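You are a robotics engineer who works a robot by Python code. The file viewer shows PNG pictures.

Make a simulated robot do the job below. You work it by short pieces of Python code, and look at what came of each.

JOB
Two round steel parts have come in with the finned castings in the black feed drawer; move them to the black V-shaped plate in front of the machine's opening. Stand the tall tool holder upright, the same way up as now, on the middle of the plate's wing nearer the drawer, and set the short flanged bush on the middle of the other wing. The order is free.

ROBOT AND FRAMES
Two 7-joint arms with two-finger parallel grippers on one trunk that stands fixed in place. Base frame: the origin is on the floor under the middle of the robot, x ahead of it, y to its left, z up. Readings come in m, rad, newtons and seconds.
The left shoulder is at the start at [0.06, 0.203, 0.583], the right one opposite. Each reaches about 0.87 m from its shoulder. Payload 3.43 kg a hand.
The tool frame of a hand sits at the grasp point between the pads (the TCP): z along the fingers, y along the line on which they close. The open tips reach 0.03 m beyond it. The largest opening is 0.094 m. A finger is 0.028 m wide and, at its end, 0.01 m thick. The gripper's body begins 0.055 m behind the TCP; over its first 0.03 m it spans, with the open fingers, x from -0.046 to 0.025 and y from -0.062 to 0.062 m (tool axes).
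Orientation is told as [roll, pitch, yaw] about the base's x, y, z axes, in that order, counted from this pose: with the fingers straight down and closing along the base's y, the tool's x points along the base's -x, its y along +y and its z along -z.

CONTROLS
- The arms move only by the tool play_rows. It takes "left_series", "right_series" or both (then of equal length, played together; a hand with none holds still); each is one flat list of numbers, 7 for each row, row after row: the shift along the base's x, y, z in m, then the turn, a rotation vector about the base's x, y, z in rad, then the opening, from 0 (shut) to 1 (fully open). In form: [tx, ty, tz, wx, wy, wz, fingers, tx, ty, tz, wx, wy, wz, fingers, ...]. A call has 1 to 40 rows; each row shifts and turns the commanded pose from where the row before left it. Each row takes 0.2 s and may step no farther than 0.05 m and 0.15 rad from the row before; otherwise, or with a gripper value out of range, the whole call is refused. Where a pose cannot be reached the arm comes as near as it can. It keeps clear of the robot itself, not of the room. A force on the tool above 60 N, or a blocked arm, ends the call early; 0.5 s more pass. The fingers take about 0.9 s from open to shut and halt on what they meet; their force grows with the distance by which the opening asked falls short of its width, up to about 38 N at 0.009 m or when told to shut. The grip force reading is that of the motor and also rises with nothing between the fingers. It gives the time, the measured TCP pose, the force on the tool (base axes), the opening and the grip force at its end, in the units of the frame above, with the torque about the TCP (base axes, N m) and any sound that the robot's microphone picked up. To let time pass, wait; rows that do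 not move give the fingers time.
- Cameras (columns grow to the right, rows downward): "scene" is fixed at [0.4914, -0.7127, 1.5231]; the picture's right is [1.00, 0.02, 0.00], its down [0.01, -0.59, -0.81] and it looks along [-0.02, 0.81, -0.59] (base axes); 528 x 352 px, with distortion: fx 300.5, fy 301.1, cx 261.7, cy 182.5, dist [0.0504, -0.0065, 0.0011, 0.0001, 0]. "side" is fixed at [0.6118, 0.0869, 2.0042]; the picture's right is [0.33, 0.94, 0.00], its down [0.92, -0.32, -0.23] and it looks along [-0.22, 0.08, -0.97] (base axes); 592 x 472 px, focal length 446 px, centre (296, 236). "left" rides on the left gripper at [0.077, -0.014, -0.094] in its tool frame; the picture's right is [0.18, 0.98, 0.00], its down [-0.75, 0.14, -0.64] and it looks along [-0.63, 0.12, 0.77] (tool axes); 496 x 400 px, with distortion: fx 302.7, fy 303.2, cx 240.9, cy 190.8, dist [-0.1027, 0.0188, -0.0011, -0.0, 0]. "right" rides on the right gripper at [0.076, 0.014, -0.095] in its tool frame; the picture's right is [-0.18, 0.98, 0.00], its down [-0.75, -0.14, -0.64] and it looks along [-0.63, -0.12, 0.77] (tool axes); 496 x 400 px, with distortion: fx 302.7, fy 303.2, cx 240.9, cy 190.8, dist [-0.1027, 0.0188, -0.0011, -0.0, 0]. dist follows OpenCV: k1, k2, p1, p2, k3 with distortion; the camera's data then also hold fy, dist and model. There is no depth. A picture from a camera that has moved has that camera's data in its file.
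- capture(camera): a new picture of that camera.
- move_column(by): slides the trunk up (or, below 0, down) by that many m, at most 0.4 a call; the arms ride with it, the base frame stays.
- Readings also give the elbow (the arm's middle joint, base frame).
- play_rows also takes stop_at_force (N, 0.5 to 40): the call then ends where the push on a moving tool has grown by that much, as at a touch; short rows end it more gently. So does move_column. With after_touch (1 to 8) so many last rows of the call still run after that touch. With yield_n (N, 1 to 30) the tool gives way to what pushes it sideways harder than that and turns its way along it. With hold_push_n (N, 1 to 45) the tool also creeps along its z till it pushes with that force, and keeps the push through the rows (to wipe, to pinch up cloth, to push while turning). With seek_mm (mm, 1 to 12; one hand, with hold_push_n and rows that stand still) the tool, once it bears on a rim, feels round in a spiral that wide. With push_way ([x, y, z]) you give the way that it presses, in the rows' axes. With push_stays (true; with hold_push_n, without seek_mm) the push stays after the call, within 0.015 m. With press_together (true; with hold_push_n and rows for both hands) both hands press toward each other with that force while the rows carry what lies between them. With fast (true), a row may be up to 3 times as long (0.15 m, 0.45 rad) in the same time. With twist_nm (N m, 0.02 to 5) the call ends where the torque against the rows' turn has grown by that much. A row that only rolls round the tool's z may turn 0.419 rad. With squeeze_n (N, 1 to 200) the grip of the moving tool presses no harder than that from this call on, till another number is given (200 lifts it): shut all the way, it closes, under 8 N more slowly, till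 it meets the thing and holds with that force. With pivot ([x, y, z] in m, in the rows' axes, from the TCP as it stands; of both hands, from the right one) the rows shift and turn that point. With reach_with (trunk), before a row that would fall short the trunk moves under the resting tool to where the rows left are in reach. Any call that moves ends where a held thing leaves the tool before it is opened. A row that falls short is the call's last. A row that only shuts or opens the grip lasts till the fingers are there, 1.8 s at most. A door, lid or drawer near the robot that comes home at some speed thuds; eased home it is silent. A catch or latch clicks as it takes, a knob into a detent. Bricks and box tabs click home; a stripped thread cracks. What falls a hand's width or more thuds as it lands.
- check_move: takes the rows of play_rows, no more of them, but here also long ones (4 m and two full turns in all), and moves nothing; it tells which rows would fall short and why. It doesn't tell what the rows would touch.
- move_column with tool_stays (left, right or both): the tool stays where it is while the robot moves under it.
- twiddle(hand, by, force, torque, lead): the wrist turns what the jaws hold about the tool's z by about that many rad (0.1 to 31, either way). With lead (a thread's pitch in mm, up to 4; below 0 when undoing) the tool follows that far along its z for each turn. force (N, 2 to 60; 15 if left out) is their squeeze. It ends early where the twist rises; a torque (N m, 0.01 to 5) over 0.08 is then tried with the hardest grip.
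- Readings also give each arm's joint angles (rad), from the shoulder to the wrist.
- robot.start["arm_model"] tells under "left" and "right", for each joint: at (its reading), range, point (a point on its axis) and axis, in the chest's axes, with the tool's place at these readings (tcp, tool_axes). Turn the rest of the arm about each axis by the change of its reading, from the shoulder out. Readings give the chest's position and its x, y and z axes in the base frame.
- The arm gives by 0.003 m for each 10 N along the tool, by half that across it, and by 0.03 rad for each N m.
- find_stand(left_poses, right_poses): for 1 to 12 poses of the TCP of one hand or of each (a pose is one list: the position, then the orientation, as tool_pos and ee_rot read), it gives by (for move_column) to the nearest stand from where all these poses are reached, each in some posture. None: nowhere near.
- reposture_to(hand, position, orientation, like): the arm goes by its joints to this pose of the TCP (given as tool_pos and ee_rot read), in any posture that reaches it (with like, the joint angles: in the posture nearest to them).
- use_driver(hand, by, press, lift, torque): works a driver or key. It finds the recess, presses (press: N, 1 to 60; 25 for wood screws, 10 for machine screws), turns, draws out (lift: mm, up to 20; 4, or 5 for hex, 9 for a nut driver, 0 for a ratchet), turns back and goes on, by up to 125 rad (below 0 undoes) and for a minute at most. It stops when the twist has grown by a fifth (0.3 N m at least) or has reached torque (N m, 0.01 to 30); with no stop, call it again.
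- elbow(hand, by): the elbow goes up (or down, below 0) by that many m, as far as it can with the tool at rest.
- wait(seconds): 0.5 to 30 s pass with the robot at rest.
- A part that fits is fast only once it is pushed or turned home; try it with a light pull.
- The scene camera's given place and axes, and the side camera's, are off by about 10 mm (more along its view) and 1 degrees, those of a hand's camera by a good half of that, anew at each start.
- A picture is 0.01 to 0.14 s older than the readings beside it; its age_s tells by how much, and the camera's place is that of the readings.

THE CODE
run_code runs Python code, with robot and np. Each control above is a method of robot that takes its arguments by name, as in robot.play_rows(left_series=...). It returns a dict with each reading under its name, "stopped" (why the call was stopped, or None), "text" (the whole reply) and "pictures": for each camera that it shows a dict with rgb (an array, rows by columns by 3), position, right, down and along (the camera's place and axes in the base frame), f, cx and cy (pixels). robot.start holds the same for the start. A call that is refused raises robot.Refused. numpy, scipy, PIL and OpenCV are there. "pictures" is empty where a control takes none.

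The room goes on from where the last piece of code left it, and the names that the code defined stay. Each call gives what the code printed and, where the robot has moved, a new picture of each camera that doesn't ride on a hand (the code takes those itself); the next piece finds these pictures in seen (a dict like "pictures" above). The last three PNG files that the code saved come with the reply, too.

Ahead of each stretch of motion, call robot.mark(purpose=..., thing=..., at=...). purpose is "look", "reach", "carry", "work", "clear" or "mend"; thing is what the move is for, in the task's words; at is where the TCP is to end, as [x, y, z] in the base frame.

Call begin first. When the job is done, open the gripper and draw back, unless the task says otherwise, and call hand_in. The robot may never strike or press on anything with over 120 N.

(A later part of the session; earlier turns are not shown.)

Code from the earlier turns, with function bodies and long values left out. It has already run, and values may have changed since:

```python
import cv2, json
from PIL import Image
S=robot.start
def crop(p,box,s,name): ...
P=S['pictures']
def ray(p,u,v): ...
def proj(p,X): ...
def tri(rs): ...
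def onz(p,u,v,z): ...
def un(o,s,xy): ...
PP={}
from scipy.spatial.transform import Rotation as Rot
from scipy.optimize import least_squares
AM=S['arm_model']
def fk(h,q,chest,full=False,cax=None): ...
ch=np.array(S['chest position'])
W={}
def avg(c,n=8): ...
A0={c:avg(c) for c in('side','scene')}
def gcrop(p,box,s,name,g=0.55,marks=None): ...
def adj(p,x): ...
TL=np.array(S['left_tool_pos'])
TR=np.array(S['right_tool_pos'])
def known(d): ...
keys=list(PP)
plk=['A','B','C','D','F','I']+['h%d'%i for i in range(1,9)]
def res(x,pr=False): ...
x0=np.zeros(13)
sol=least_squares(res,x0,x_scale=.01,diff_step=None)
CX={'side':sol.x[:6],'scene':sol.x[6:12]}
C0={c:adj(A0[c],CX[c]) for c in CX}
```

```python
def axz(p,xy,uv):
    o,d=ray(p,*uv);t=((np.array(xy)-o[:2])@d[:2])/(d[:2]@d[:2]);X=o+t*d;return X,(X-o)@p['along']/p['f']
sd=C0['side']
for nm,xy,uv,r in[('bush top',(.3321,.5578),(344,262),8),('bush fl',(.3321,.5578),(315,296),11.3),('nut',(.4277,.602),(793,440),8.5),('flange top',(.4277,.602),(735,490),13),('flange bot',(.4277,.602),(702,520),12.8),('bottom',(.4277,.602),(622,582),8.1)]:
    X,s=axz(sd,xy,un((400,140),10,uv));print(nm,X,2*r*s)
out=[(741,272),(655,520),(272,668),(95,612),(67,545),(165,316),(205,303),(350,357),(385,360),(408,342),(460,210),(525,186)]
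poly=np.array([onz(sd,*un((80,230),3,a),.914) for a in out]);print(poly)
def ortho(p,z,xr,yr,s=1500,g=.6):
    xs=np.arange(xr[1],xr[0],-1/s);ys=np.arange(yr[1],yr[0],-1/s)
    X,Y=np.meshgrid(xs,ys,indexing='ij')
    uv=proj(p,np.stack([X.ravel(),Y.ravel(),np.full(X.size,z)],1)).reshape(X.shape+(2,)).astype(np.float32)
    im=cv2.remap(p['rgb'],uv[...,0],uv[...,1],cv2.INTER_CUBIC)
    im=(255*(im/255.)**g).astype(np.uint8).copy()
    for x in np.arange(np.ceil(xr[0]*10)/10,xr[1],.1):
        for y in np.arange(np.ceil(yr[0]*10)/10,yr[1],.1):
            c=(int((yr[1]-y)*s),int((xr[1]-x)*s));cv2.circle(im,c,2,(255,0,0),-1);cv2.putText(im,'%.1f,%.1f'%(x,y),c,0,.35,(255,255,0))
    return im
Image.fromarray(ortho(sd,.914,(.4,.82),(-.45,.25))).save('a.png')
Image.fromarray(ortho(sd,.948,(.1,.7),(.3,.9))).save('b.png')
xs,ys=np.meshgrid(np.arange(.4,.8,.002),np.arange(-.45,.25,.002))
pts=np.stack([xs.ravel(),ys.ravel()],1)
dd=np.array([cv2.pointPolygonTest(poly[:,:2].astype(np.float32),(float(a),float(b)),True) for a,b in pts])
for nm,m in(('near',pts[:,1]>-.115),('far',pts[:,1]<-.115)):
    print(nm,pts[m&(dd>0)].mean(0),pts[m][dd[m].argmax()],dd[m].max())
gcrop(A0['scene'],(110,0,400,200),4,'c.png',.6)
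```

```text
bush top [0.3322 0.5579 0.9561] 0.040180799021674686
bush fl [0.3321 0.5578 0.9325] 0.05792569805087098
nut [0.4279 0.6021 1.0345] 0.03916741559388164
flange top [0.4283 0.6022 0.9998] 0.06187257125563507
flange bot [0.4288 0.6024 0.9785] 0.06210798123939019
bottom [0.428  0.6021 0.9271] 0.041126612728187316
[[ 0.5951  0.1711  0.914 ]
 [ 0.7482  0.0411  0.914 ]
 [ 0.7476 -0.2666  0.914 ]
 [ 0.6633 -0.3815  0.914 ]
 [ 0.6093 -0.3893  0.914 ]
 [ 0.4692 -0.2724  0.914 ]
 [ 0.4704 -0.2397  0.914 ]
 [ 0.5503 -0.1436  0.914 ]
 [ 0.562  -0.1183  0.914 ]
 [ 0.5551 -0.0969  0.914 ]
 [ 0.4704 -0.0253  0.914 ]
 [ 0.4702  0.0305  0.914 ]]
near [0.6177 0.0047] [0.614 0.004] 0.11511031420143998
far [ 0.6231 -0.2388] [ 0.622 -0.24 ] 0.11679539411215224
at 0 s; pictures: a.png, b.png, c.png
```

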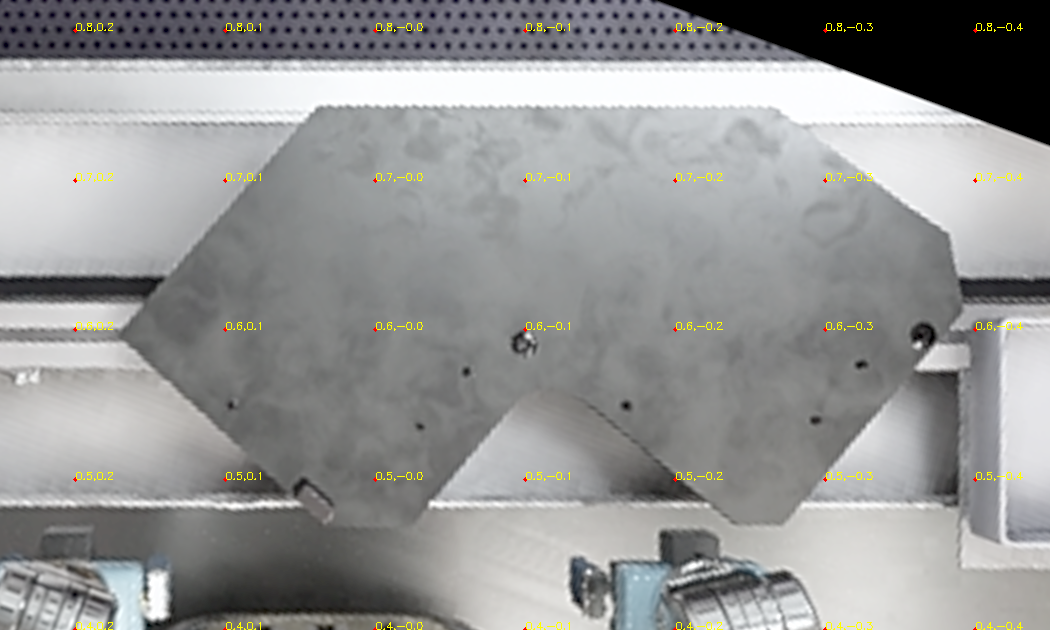

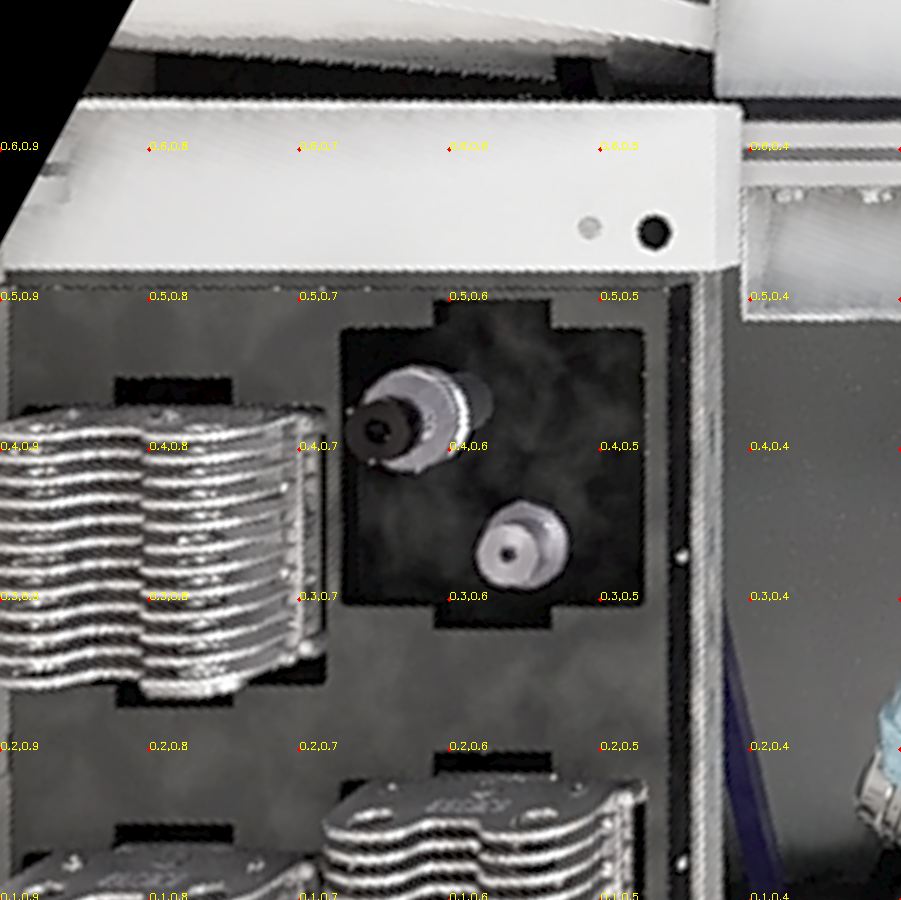

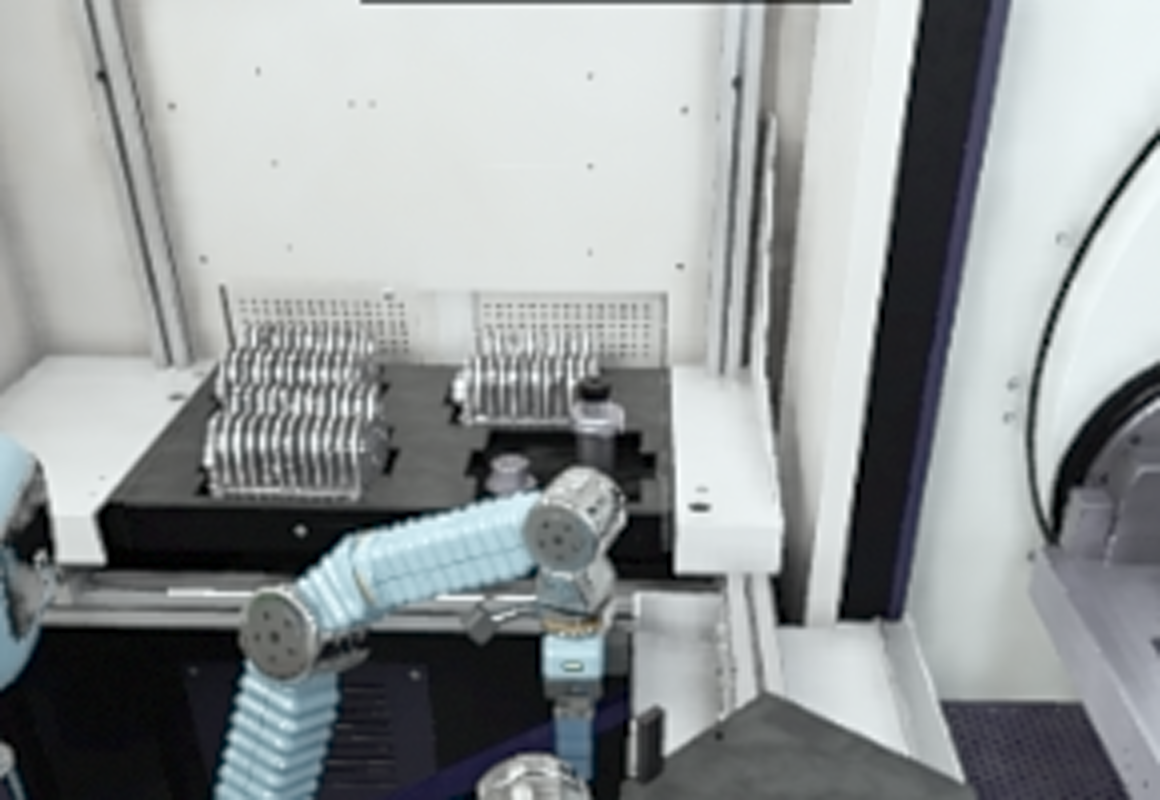

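```python
R0=np.diag([-1.,1,-1])
def RT(th,psi,top=False):
    R=Rot.from_euler('xyz',[0,-np.radians(th),np.radians(psi)]).as_matrix()@R0
    return R@np.diag([-1.,-1,1]) if top else R
def rpy(R): return Rot.from_matrix(R@R0.T).as_euler('xyz')
def Rof(e): return Rot.from_euler('xyz',e).as_matrix()@R0
def pose(p,R): return [float(v) for v in list(p)+list(rpy(R))]
def hd(psi): return np.array([np.cos(np.radians(psi)),np.sin(np.radians(psi)),0])
for top in(False,True):
  for th in(44,47,50,52,54,56,60):
    p=np.array([.61,-.243,.953])-.015*hd(-39)
    r=robot.find_stand(left_poses=[pose(p,RT(th,-39,top))]);print(top,th,r['text'][:200])
```

```text
False 44 by: None
False 47 by: None
False 50 by: None
False 52 by: None
False 54 by: None
False 56 by: None
False 60 by: None
True 44 by: None
True 47 by: None
True 50 by: None
True 52 by: None
True 54 by: None
True 56 by: None
True 60 by: None
at 0 s; pictures: scene, side
```

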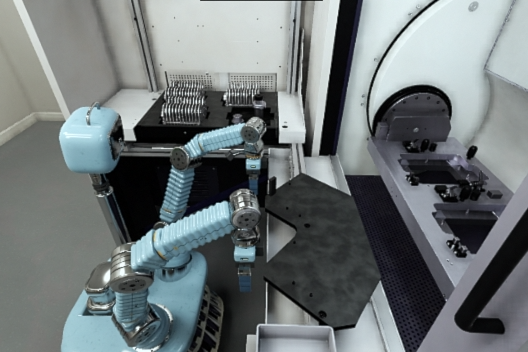

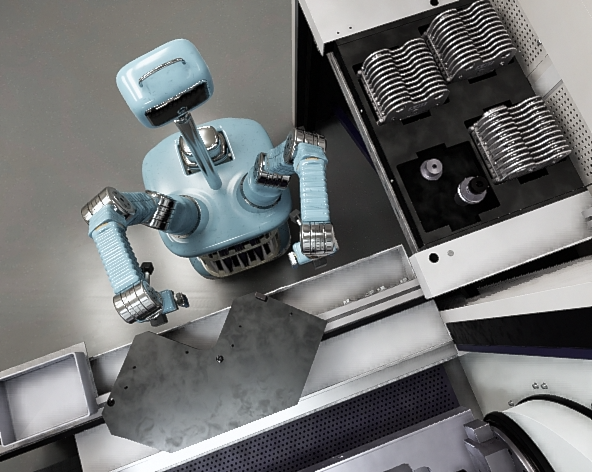

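```python
import time
def ik(h,p,R,cz,q0=None,w=0.002):
    m=AM[h];rg=np.array(m['range']);q0=np.array(m['at'] if q0 is None else q0,float)
    c=np.array([0.001,0,cz])
    def f(q):
        T,Rt=fk(h,q,c)
        return np.r_[T-p,.2*Rot.from_matrix(Rt@R.T).as_rotvec(),w*(q-q0)]
    s=least_squares(f,np.clip(q0,rg[:,0]+1e-3,rg[:,1]-1e-3),bounds=(rg[:,0],rg[:,1]),max_nfev=60)
    return s.x,np.linalg.norm(s.fun[:6])
t=time.time()
for th in(50,55,60,65,70,75,80):
    p=np.array([.61,-.243,.953])-.015*hd(-39)
    print(th,ik('left',p,RT(th,-39),.692),robot.find_stand(left_poses=[pose(p,RT(th,-39))])['text'],time.time()-t)
for y in(0,-.05,-.1,-.15,-.2):
  for th in(30,45,55):
    psi=np.degrees(np.arctan2(y-.203,.55))
    p=np.array([.61,y,.953])-.015*hd(psi);R=RT(th,psi)
    print(y,th,np.linalg.norm(p-.205*R[:,2]-[.06,.203,.694]).round(3),robot.find_stand(left_poses=[pose(p,R)])['text'],time.time()-t)
```

```text
50 (array([-0.8055,  1.035 ,  0.1183,  0.3095, -0.422 ,  1.1802,  0.0681]), np.float64(0.00032489197113804666)) by: None 0.12975287437438965
55 (array([-0.7624,  0.8679,  0.1734,  0.6792, -0.5208,  0.9191,  0.1838]), np.float64(2.1066259204148313e-05)) by: None 0.24996089935302734
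60 (array([-0.7419,  0.7911,  0.1789,  0.8628, -0.5876,  0.7409,  0.269 ]), np.float64(3.414346161444629e-05)) by: None 0.3717935085296631
65 (array([-0.7394,  0.7374,  0.1534,  0.9998, -0.654 ,  0.5793,  0.3599]), np.float64(5.1207000114502286e-05)) by: None 0.4884483814239502
70 (array([-0.7669,  0.6976,  0.0796,  1.1105, -0.7161,  0.4204,  0.4639]), np.float64(7.301010782077575e-05)) by: None 0.6094915866851807
75 (array([-0.8649,  0.6733, -0.1061,  1.2024, -0.7035,  0.244 ,  0.5427]), np.float64(0.00011010348515207938)) by: None 0.751521110534668
80 (array([-1.0225,  0.683 , -0.3797,  1.2793, -0.4307,  0.054 ,  0.4046]), np.float64(0.00013007519700780835)) by: None 0.9020717144012451
0 30 0.641 by: None 1.0014328956604004
0 45 0.587 by: 0.1 1.1015777587890625
0 55 0.552 by: 0.1 1.202023983001709
-0.05 30 0.655 by: None 1.3027644157409668
-0.05 45 0.601 by: 0.1 1.4048829078674316
-0.05 55 0.566 by: 0.1 1.5087652206420898
-0.1 30 0.672 by: None 1.607391357421875
-0.1 45 0.618 by: 0.1 1.706960678100586
-0.1 55 0.583 by: 0.1 1.8074164390563965
-0.15 30 0.691 by: None 1.906564474105835
-0.15 45 0.638 by: None 2.005023241043091
-0.15 55 0.603 by: 0.1 2.102086305618286
-0.2 30 0.713 by: None 2.2200443744659424
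-0.2 45 0.66 by: None 2.3162832260131836
-0.2 55 0.625 by: None 2.415781259536743
at 0 s; pictures: scene, side
```

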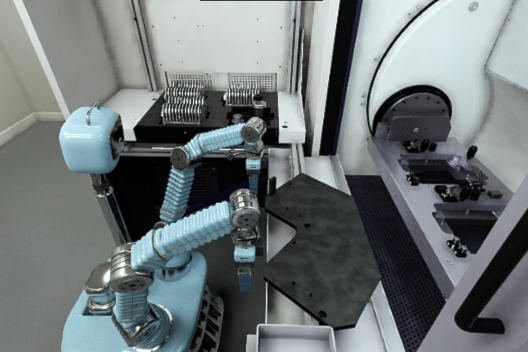

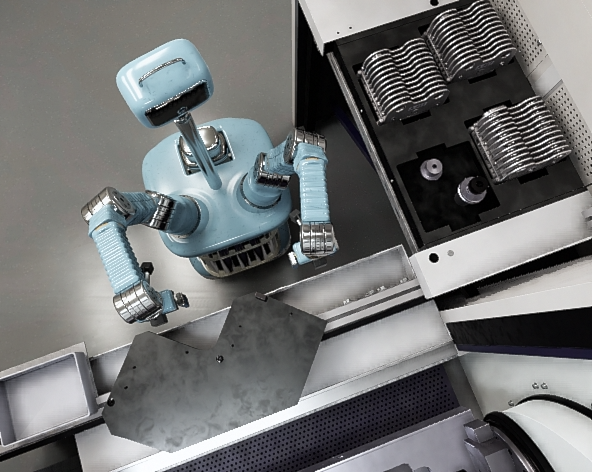

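```python
def longrow(p0,Ra,p1,Rb,g=1.): return [float(v) for v in list(np.array(p1)-p0)+list(Rot.from_matrix(Rb@Ra.T).as_rotvec())+[g]]
RL=Rof(S['left_ee_rot']);RR=Rof(S['right_ee_rot'])
for th in(50,53,55,57,60,65,70):
    p=np.array([.06,.203,.953])+.693*hd(10);R=RT(th,10)
    print(th,np.linalg.norm(p-.205*R[:,2]-[.06,.203,.694]).round(3),robot.find_stand(left_poses=[pose(p,R)])['text'])
    print('   ',robot.check_move(left_series=longrow(TL,RL,p-[0,0,.112],R))['text'])
for th in(55,60):
    p=np.array([.61,-.243,.953-.112])-.015*hd(-39)
    print(robot.check_move(left_series=longrow(TL,RL,p,RT(th,-39)))['text'])
    print(robot.check_move(left_series=longrow(TL,RL,p,RT(th,-39)),right_series=longrow(TR,RR,[.25,-.42,.75],RR))['text'])
```

```text
50 0.663 by: None
    every row is in reach
53 0.653 by: None
    every row is in reach
55 0.646 by: None
    every row is in reach
57 0.639 by: None
    every row is in reach
60 0.63 by: None
    every row is in reach
65 0.614 by: 0.1
    every row is in reach
70 0.599 by: 0.1
    every row is in reach
left hand would fall short: row 1 (row 1: the arm would meet the other arm; short by 0.025 m and 0.07 rad; no clear posture reaches the last pose from here; it does with the tool turned by [-0.192, -0.07, -0.157] rad about the base axes; with reach_with the robot looks for a place from which the rows are in reach)
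every row is in reach
left hand would fall short: row 1 (row 1: the arm would meet the other arm; short by 0.028 m and 0.07 rad; no clear posture reaches the last pose from here; it does with the tool turned by [-0.192, -0.087, -0.157] rad about the base axes; with reach_with the robot looks for a place from which the rows are in reach)
every row is in reach
at 0 s; pictures: scene, side
```

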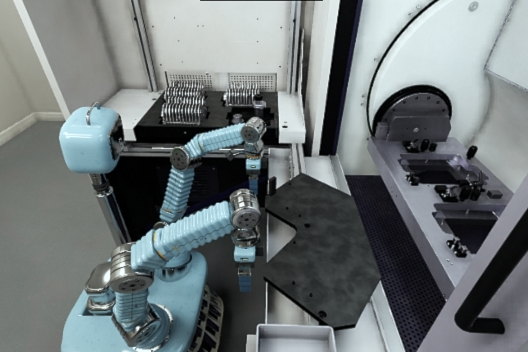

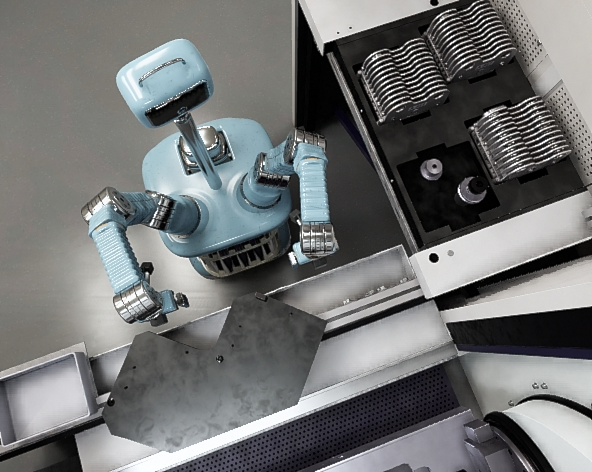

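```python
robot.mark(purpose='reach',thing='short flanged bush',at=[0.425,0.203,0.968])
r=robot.move_column(by=0.112);print(r['text']);last=r
```

```text
time_s: 1.9
left_tool_pos: [0.4247, 0.2034, 0.9682]
left_ee_rot: [0.001, 0.002, 0.0]
left_wrist_force: [-0.4, 0.4, -0.6]
left_torque: [0.0, -0.01, 0.0]
left_width: 0.0939
left_finger_force: 0.0
left_joint angles: [-0.396, 0.199, 0.038, 1.094, -0.354, 1.977, 0.314]
left_elbow: [0.153, 0.277, 1.0186]
right_tool_pos: [0.424, -0.2026, 0.9685]
right_ee_rot: [0.0, 0.002, 0.0]
right_wrist_force: [0.1, 0.6, 0.2]
right_torque: [-0.02, 0.0, 0.02]
right_width: 0.0943
right_finger_force: 0.1
right_joint angles: [-0.813, 0.222, -0.522, 1.093, -0.243, 1.951, 0.216]
right_elbow: [0.146, -0.2552, 1.0269]
trunk travel left (down, up): [-0.25, 0.0]
chest position: [0.0017, -0.0007, 0.6932]
chest axes: [[1.0, 0.0, -0.002], [0.0, 1.0, -0.0001], [0.002, 0.0001, 1.0]]
at 2 s; pictures: scene, side
```

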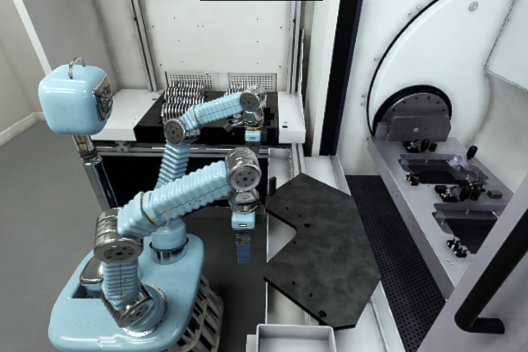

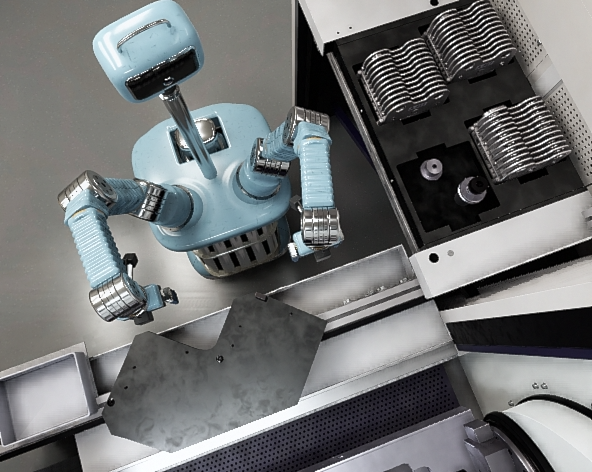

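```python
S1=last
A1={c:avg(c) for c in('side','scene','left','right')}
TL1=np.array(last['left_tool_pos']);TR1=np.array(last['right_tool_pos'])
for th in(45,48,50,52,55):
  for z in(.953,.97,.99):
    p=np.array([.61,-.243,z])-.015*hd(-39);R=RT(th,-39)
    print(th,z,np.linalg.norm(p-.205*R[:,2]-[.06,.203,.694]).round(3),robot.check_move(left_series=longrow(TL1,RL,p,R),right_series=longrow(TR1,RR,[.25,-.42,.9],RR))['text'][:150])
crop(A1['left'],(0,0,496,400),2,'a.png')
crop(A1['right'],(0,0,496,400),2,'b.png')
gcrop(A1['scene'],(190,75,300,275),6,'c.png',0.7)
```

```text
45 0.953 0.681 left hand would fall short: row 1 (row 1: the arm is stretched; short by 0.048 m and 0.105 rad; no clear posture reaches the last pose from here; with
45 0.97 0.691 left hand would fall short: row 1 (row 1: the arm is stretched; short by 0.08 m and 0.175 rad; no clear posture reaches the last pose from here; with 
45 0.99 0.703 left hand would fall short: row 1 (row 1: the arm is stretched; short by 0.113 m and 0.244 rad; no clear posture reaches the last pose from here; with
48 0.953 0.67 left hand would fall short: row 1 (row 1: the arm is stretched; short by 0.013 m and 0.035 rad; no clear posture reaches the last pose from here; it d
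48 0.97 0.681 left hand would fall short: row 1 (row 1: the arm is stretched; short by 0.048 m and 0.105 rad; no clear posture reaches the last pose from here; with
48 0.99 0.693 left hand would fall short: row 1 (row 1: the arm is stretched; short by 0.084 m and 0.192 rad; no clear posture reaches the last pose from here; with
50 0.953 0.663 every row is in reach
50 0.97 0.674 left hand would fall short: row 1 (row 1: the arm is stretched; short by 0.025 m and 0.052 rad; no clear posture reaches the last pose from here; it d
50 0.99 0.686 left hand would fall short: row 1 (row 1: the arm is stretched; short by 0.064 m and 0.14 rad; no clear posture reaches the last pose from here; with 
52 0.953 0.656 every row is in reach
52 0.97 0.667 left hand would fall short: row 1 (row 1: the arm is stretched; short by 0.005 m and 0.017 rad; no clear posture reaches the last pose from here; it d
52 0.99 0.679 left hand would fall short: row 1 (row 1: the arm is stretched; short by 0.044 m and 0.105 rad; no clear posture reaches the last pose from here; with
55 0.953 0.646 every row is in reach
55 0.97 0.656 every row is in reach
55 0.99 0.668 left hand would fall short: row 1 (row 1: the arm is stretched; short by 0.011 m and 0.017 rad; no clear posture reaches the last pose from here; it d
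at 2 s; pictures: scene, side, a.png, b.png, c.png
```

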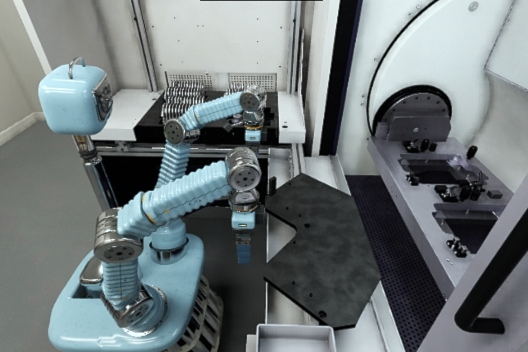

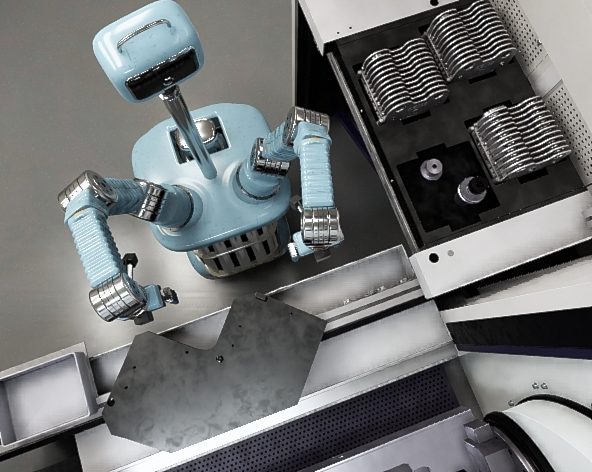

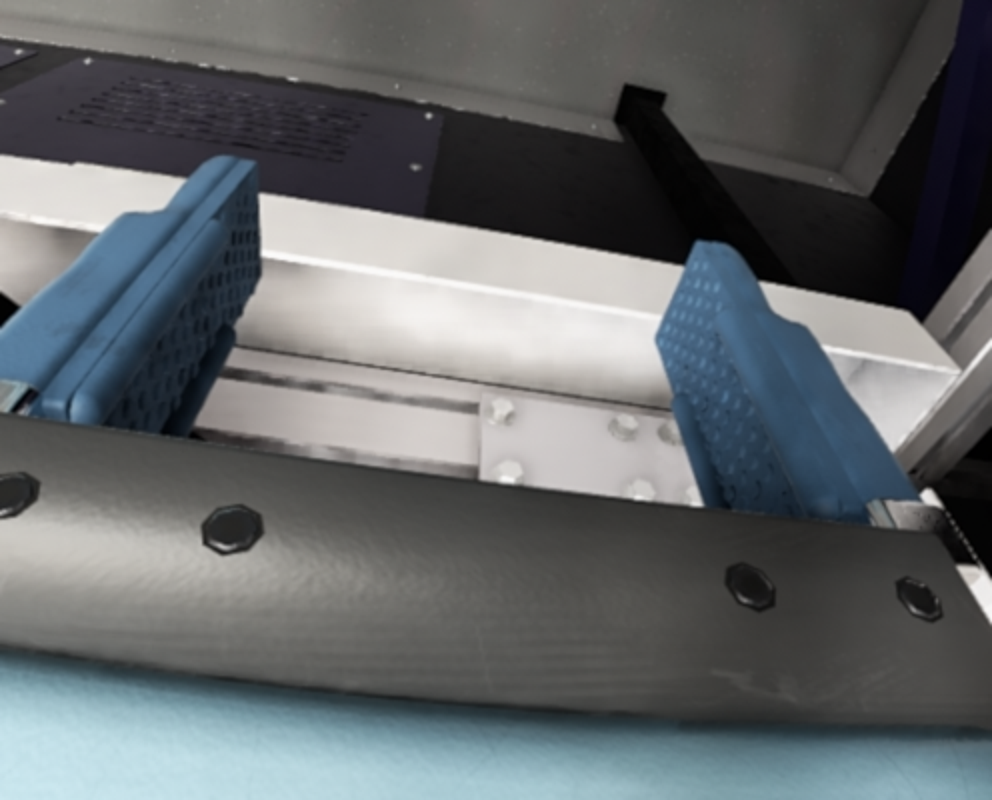

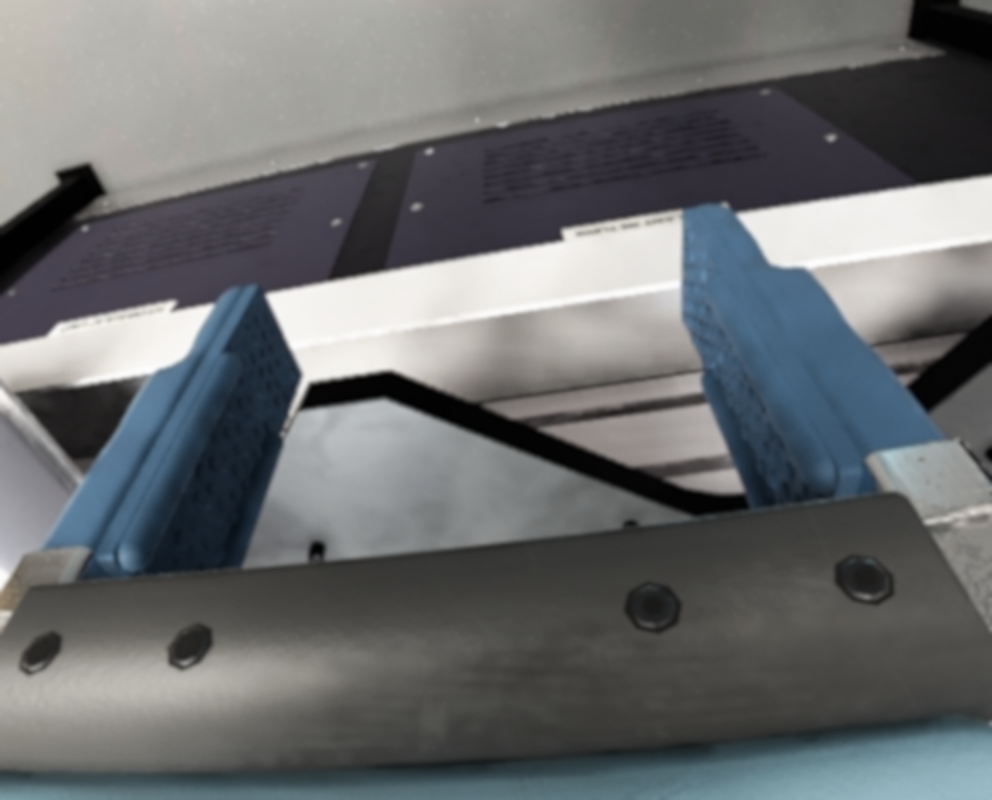

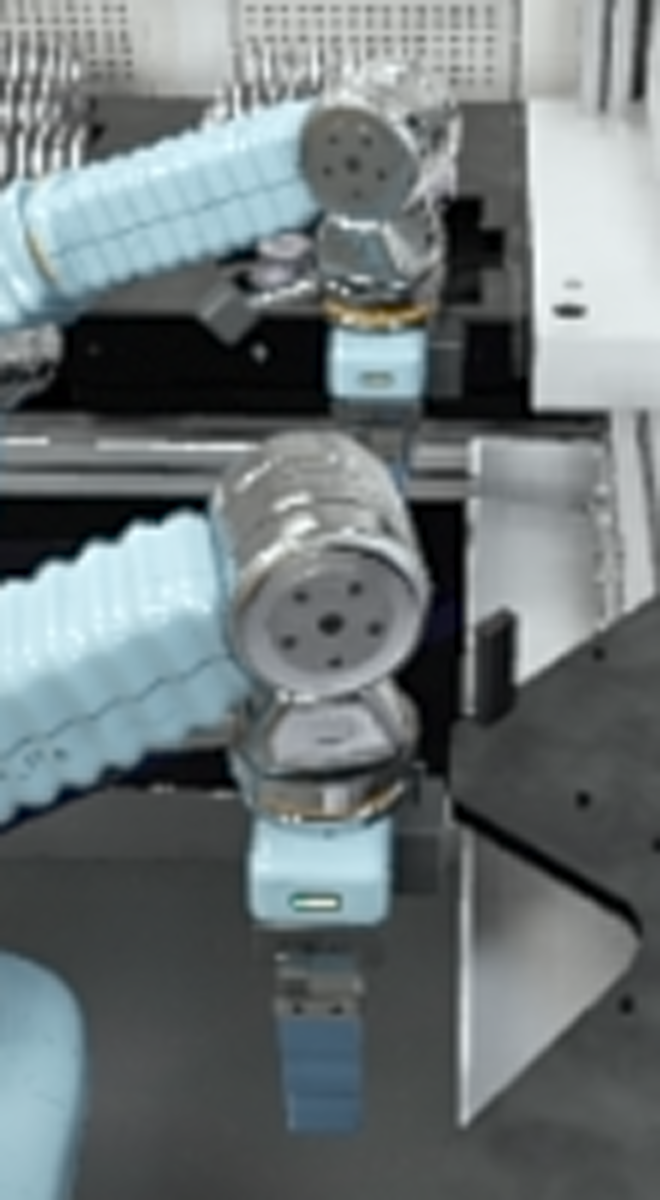

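```python
from scipy.interpolate import PchipInterpolator
def plan(wps,vmax=.036,wmax=.125,ramp=2,n=None):
    # waypoints: x,y,z,tilt,heading,grip
    w=np.array(wps,float)
    c=[max(np.linalg.norm(b[:3]-a[:3])/vmax,Rot.from_matrix(RT(*b[3:5])@RT(*a[3:5]).T).magnitude()/wmax,1e-3) for a,b in zip(w,w[1:])]
    s=np.r_[0,np.cumsum(c)];f=PchipInterpolator(s,w)
    N=n or int(np.ceil(s[-1]+ramp))
    v=np.array([min(1,(i+1)/(ramp+1),(N-i)/(ramp+1)) for i in range(N)])
    return f(np.r_[0,np.cumsum(v)]/v.sum()*s[-1])
def rows(tr):
    o=[]
    for a,b in zip(tr,tr[1:]): o+=longrow(a[:3],RT(*a[3:5]),b[:3],RT(*b[3:5]),float(np.clip(b[5],0,1)))
    return o
def lim(o):
    a=np.array(o).reshape(-1,7);return len(a),np.linalg.norm(a[:,:3],axis=1).max(),np.linalg.norm(a[:,3:6],axis=1).max()
def brief(r,h='left'):
    print('stopped:',r['stopped'])
    for l in r['text'].split('\n'):
        if not l.startswith(('right_' if h=='left' else 'left_','chest axes','trunk')):print(l)
bush=np.array([.332,.558,.956])
pre=np.r_[(bush-.05*hd(77))[:2],1.012]
trL=plan([[*TL1,0,0,1],[.375,.34,1.012,28,40,.85],[*pre,55,77,.66]])
trR=plan([[*TR1,0,0,1],[.35,-.36,TR1[2],0,-15,1]],n=len(trL)-1)
print(lim(rows(trL)),lim(rows(trR)))
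g=np.r_[(bush-.0165*hd(77))[:2],.964]
pl=np.array([.612,-.243,.952])-.0165*hd(-39)
rest=np.array([trL[-1],[*g,55,77,.66],[*g[:2],1.02,55,77,0],[.42,.40,1.03,55,45,0],[.55,.2,1.03,55,5,0],[.59,-.05,1.01,55,-25,0],[*pl[:2],.968,55,-39,0],[*pl,55,-39,0]])
L=rows(trL)+rows(rest);Rr=rows(trR)+[0,0,0,0,0,0,1]*(len(rest)-1)
print(robot.check_move(left_series=L,right_series=Rr)['text'])
q=np.array(last['left_joint angles'])
for w in list(trL[::2])+list(rest):
    q,e=ik('left',w[:3],RT(*w[3:5]),.6932,q);print(w[:5].round(3),q.round(2),fk('left',q,np.array([.001,0,.6932]),True)[2][3].round(3),round(e,4))
```

```text
(16, np.float64(0.028011149225086688), np.float64(0.11803050039771462)) (16, np.float64(0.012423389724423028), np.float64(0.018699956271367897))
every row is in reach
[0.425 0.203 0.968 0.    0.   ] [-0.39  0.2   0.04  1.09 -0.35  1.97  0.31] [0.156 0.276 1.018] 0.0
[0.418 0.22  0.977 3.831 5.575] [-0.39  0.15  0.03  1.13 -0.38  1.93  0.38] [0.138 0.286 1.02 ] 0.0
[ 0.405  0.255  0.994 11.538 16.691] [-0.39  0.04  0.02  1.19 -0.47  1.86  0.52] [0.104 0.302 1.022] 0.0
[ 0.391  0.294  1.006 19.305 27.76 ] [-0.38 -0.06  0.02  1.26 -0.59  1.8   0.65] [0.073 0.315 1.021] 0.0
[ 0.377  0.335  1.012 27.131 38.783] [-0.35 -0.15  0.03  1.35 -0.73  1.74  0.79] [0.044 0.325 1.017] 0.0
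[ 0.362  0.38   1.012 35.016 49.761] [-0.31 -0.23  0.03  1.45 -0.89  1.68  0.92] [0.018 0.331 1.012] 0.0
[ 0.346  0.429  1.012 42.964 60.691] [-0.25 -0.29  0.02  1.53 -1.05  1.62  1.04] [-0.001  0.333  1.008] 0.0
[ 0.329  0.482  1.012 50.973 71.575] [-0.18 -0.31 -0.02  1.59 -1.22  1.57  1.15] [-0.01   0.331  1.007] 0.0
[ 0.321  0.509  1.012 55.    77.   ] [-0.14 -0.31 -0.05  1.61 -1.3   1.55  1.2 ] [-0.011  0.33   1.007] 0.0
[ 0.321  0.509  1.012 55.    77.   ] [-0.14 -0.31 -0.05  1.61 -1.3   1.55  1.2 ] [-0.011  0.33   1.007] 0.0
[ 0.328  0.542  0.964 55.    77.   ] [-0.11 -0.33 -0.16  1.73 -1.31  1.38  1.26] [-0.016  0.332  1.006] 0.0
[ 0.328  0.542  1.02  55.    77.   ] [-0.13 -0.27 -0.12  1.52 -1.29  1.48  1.12] [0.002 0.331 1.01 ] 0.0
[ 0.42  0.4   1.03 55.   45.  ] [-0.31 -0.23  0.01  1.57 -1.14  1.34  0.96] [0.018 0.332 1.011] 0.0
[ 0.55  0.2   1.03 55.    5.  ] [-0.37  0.06  0.12  1.37 -0.82  1.03  0.58] [0.111 0.296 1.023] 0.0
[  0.59  -0.05   1.01  55.   -25.  ] [-0.51  0.46  0.32  1.09 -0.7   0.95  0.37] [0.213 0.21  1.004] 0.0
[  0.599  -0.233   0.968  55.    -39.   ] [-0.72  0.92  0.37  0.56 -0.69  1.02  0.19] [0.271 0.073 0.934] 0.0001
[  0.599  -0.233   0.952  55.    -39.   ] [-0.69  0.88  0.36  0.69 -0.7   0.94  0.24] [0.271 0.088 0.943] 0.0
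at 2 s; pictures: scene, side
```

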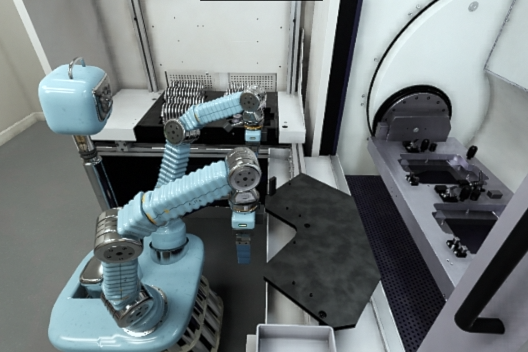

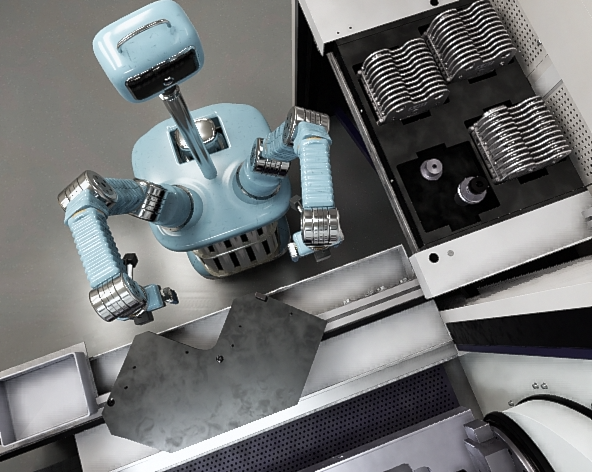

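```python
mid=[.346,.429,1.012,43,61,.75]
trL=plan([[*TL1,0,0,1],[.39,.295,1.006,19.5,28,.9],mid])
trR=plan([[*TR1,0,0,1],[.35,-.36,TR1[2],0,-15,1]],n=len(trL)-1)
robot.mark(purpose='reach',thing='short flanged bush',at=[float(v) for v in g])
last=robot.play_rows(left_series=rows(trL),right_series=rows(trR));print(last['stopped'],last['text']);cur=trL[-1]
S2=last;A2={c:avg(c) for c in('side','scene','left')}
gcrop(A2['left'],(0,0,496,400),2,'a.png',.7,proj(A2['left'],[bush,[.428,.602,1.035]]))
```

```text
None time_s: 5.8
left_tool_pos: [0.3453, 0.4298, 1.0136]
left_ee_rot: [0.004, -0.749, 1.058]
left_wrist_force: [1.0, -0.3, 0.3]
left_torque: [-0.03, 0.02, -0.02]
left_width: 0.0702
left_finger_force: 0.0
left_joint angles: [-0.251, -0.288, 0.021, 1.524, -1.051, 1.635, 1.028]
left_elbow: [-0.0002, 0.3312, 1.0066]
right_tool_pos: [0.3511, -0.3596, 0.9708]
right_ee_rot: [-0.003, -0.005, -0.256]
right_wrist_force: [0.7, -0.5, -0.8]
right_torque: [-0.02, 0.0, 0.0]
right_width: 0.0943
right_finger_force: 0.0
right_joint angles: [-0.717, -0.075, -0.583, 1.215, -0.435, 1.998, 0.213]
right_elbow: [0.0767, -0.3327, 1.015]
left joints allow a turn about the tool's z of: [4.014, -1.92]
right joints allow a turn about the tool's z of: [2.793, -3.142]
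trunk travel left (down, up): [-0.25, 0.0]
chest position: [0.0003, 0.0006, 0.6936]
chest axes: [[1.0, 0.0, -0.0011], [0.0, 1.0, 0.0], [0.0011, 0.0, 1.0]]
at 6 s; pictures: scene, side, a.png
```

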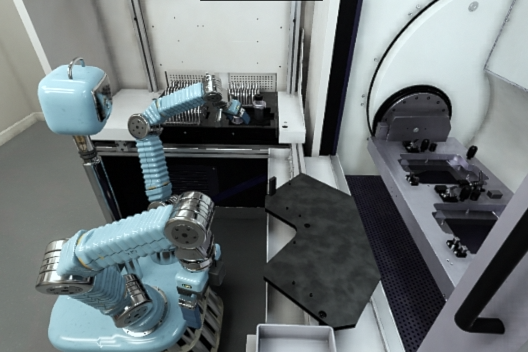

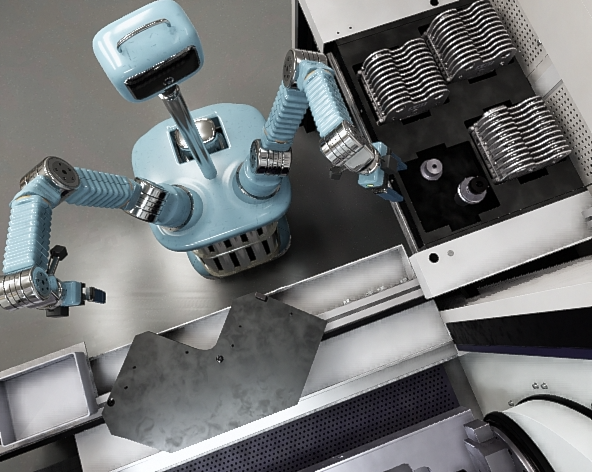

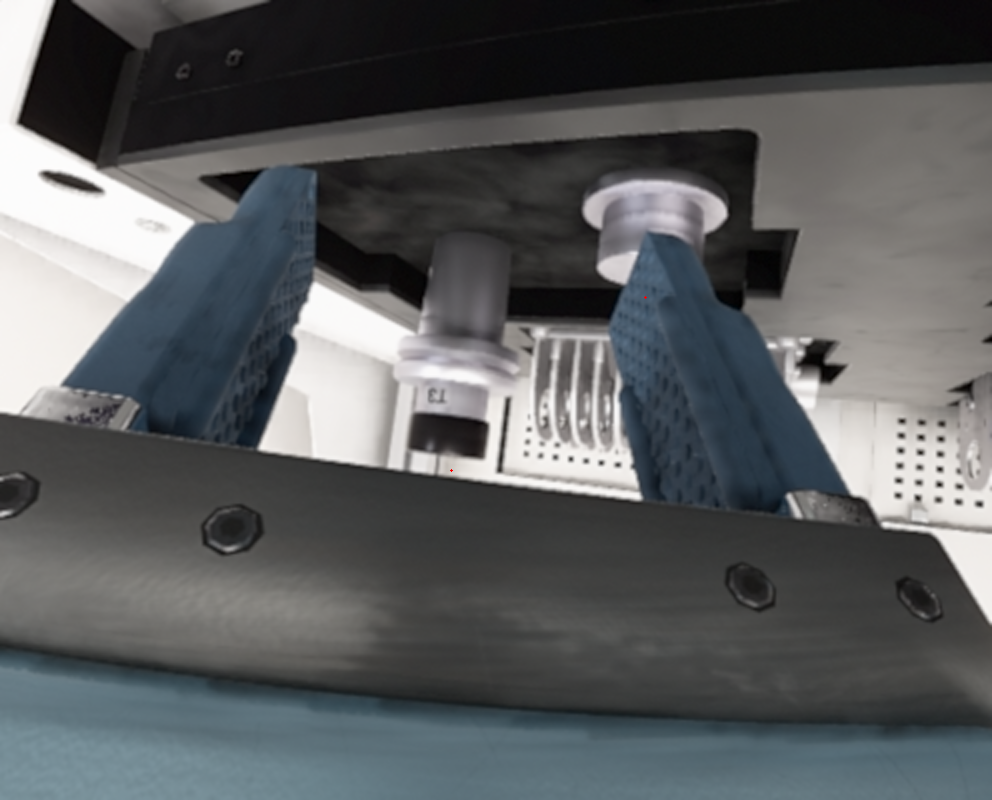

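```python
gcrop(A2['left'],(180,50,420,250),5,'a.png',.6)
gcrop(A2['side'],(310,115,420,215),10,'b.png',.6)
gcrop(A2['scene'],(190,65,300,145),10,'c.png',.6)
```

```text
at 6 s; pictures: a.png, b.png, c.png
```

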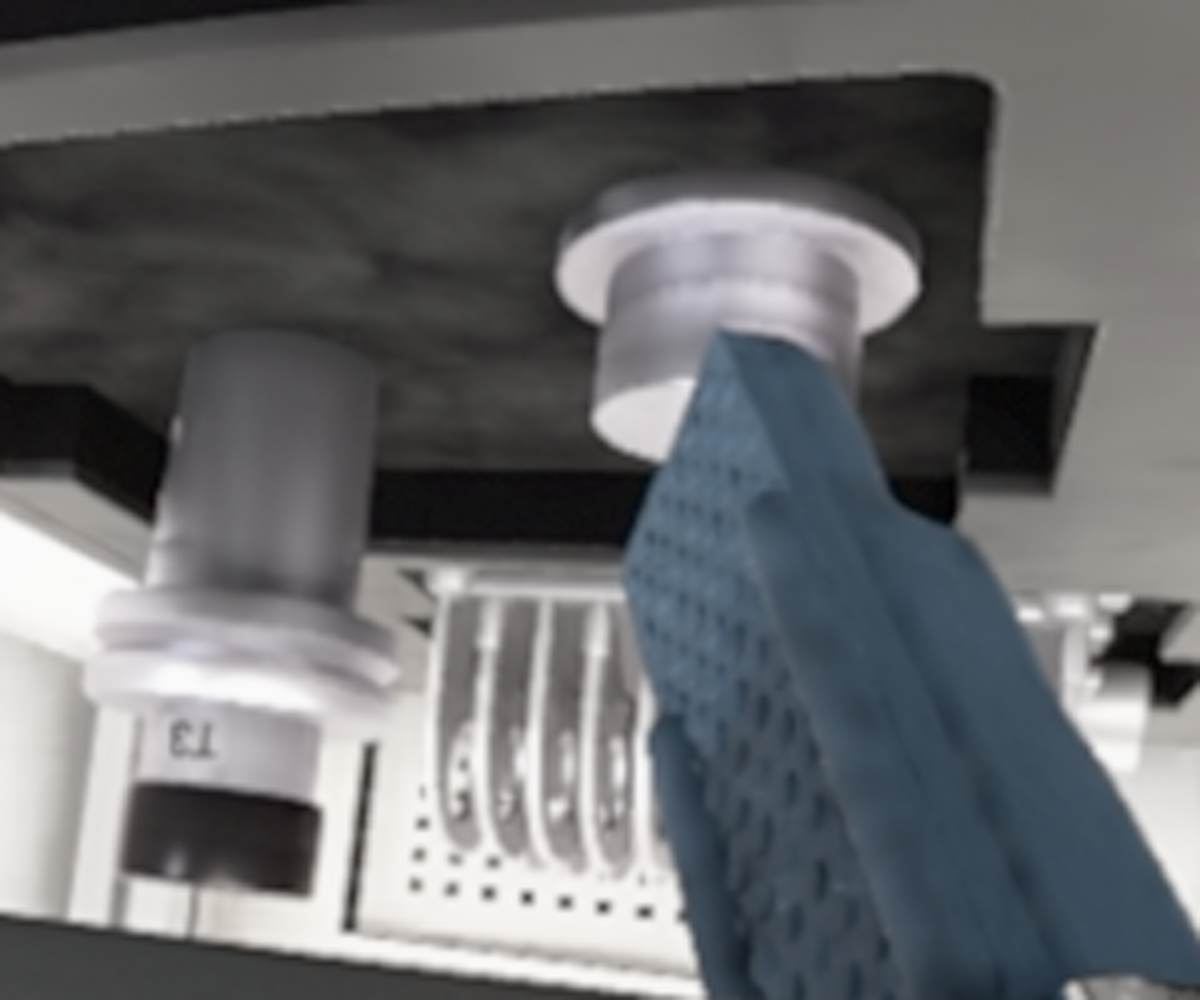

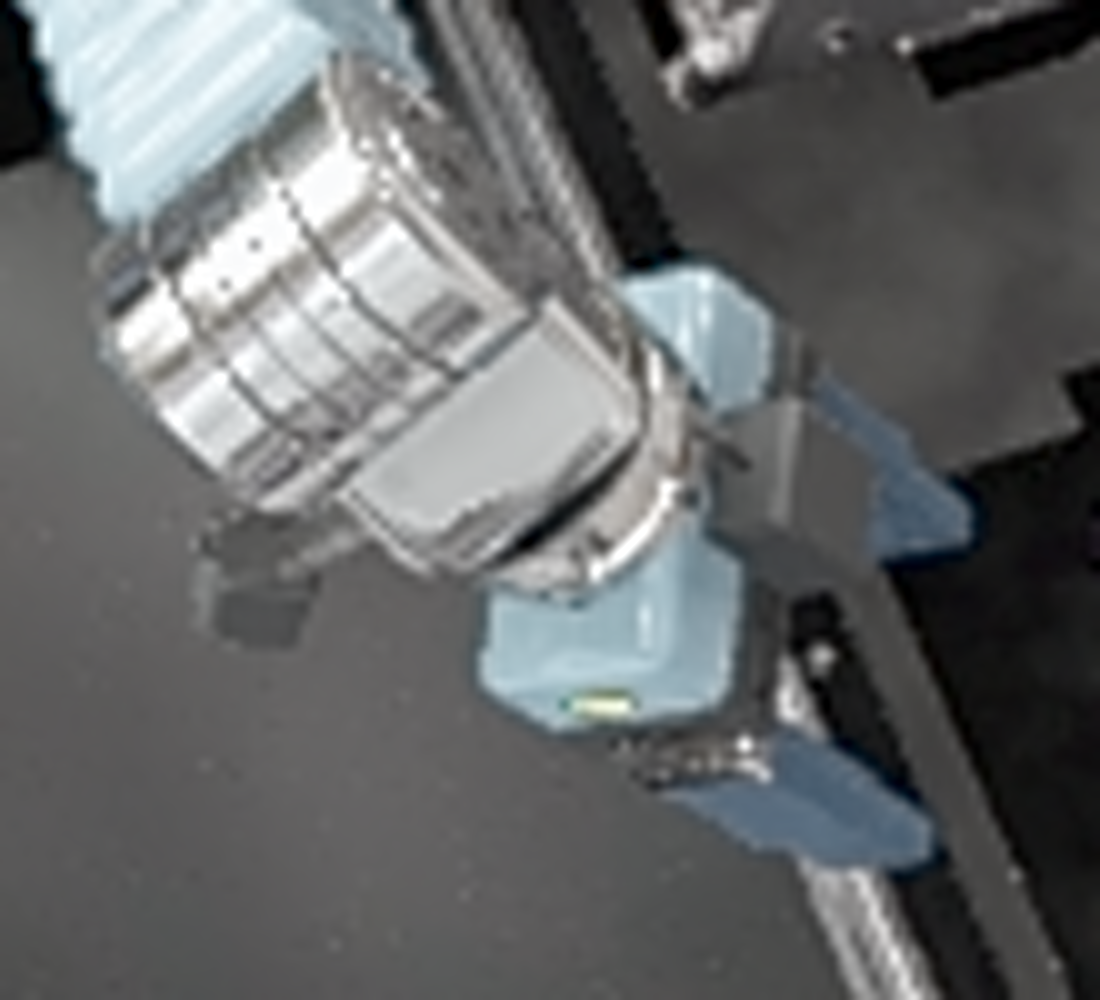

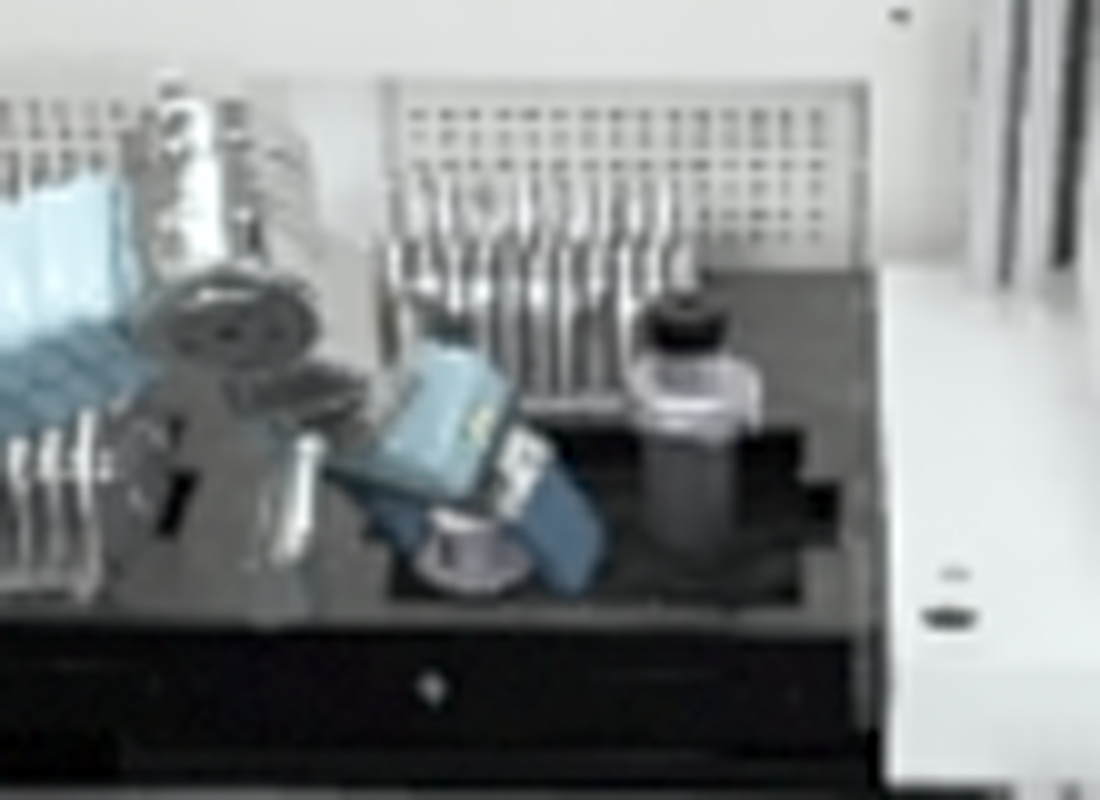

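```python
gcrop(A2['left'],(0,10,240,210),5,'a.png',.6)
gcrop(A2['side'],(390,130,510,270),8,'b.png',.6)
gcrop(A1['left'],(90,60,400,200),4,'c.png',.6)
```

```text
at 6 s; pictures: a.png, b.png, c.png
```

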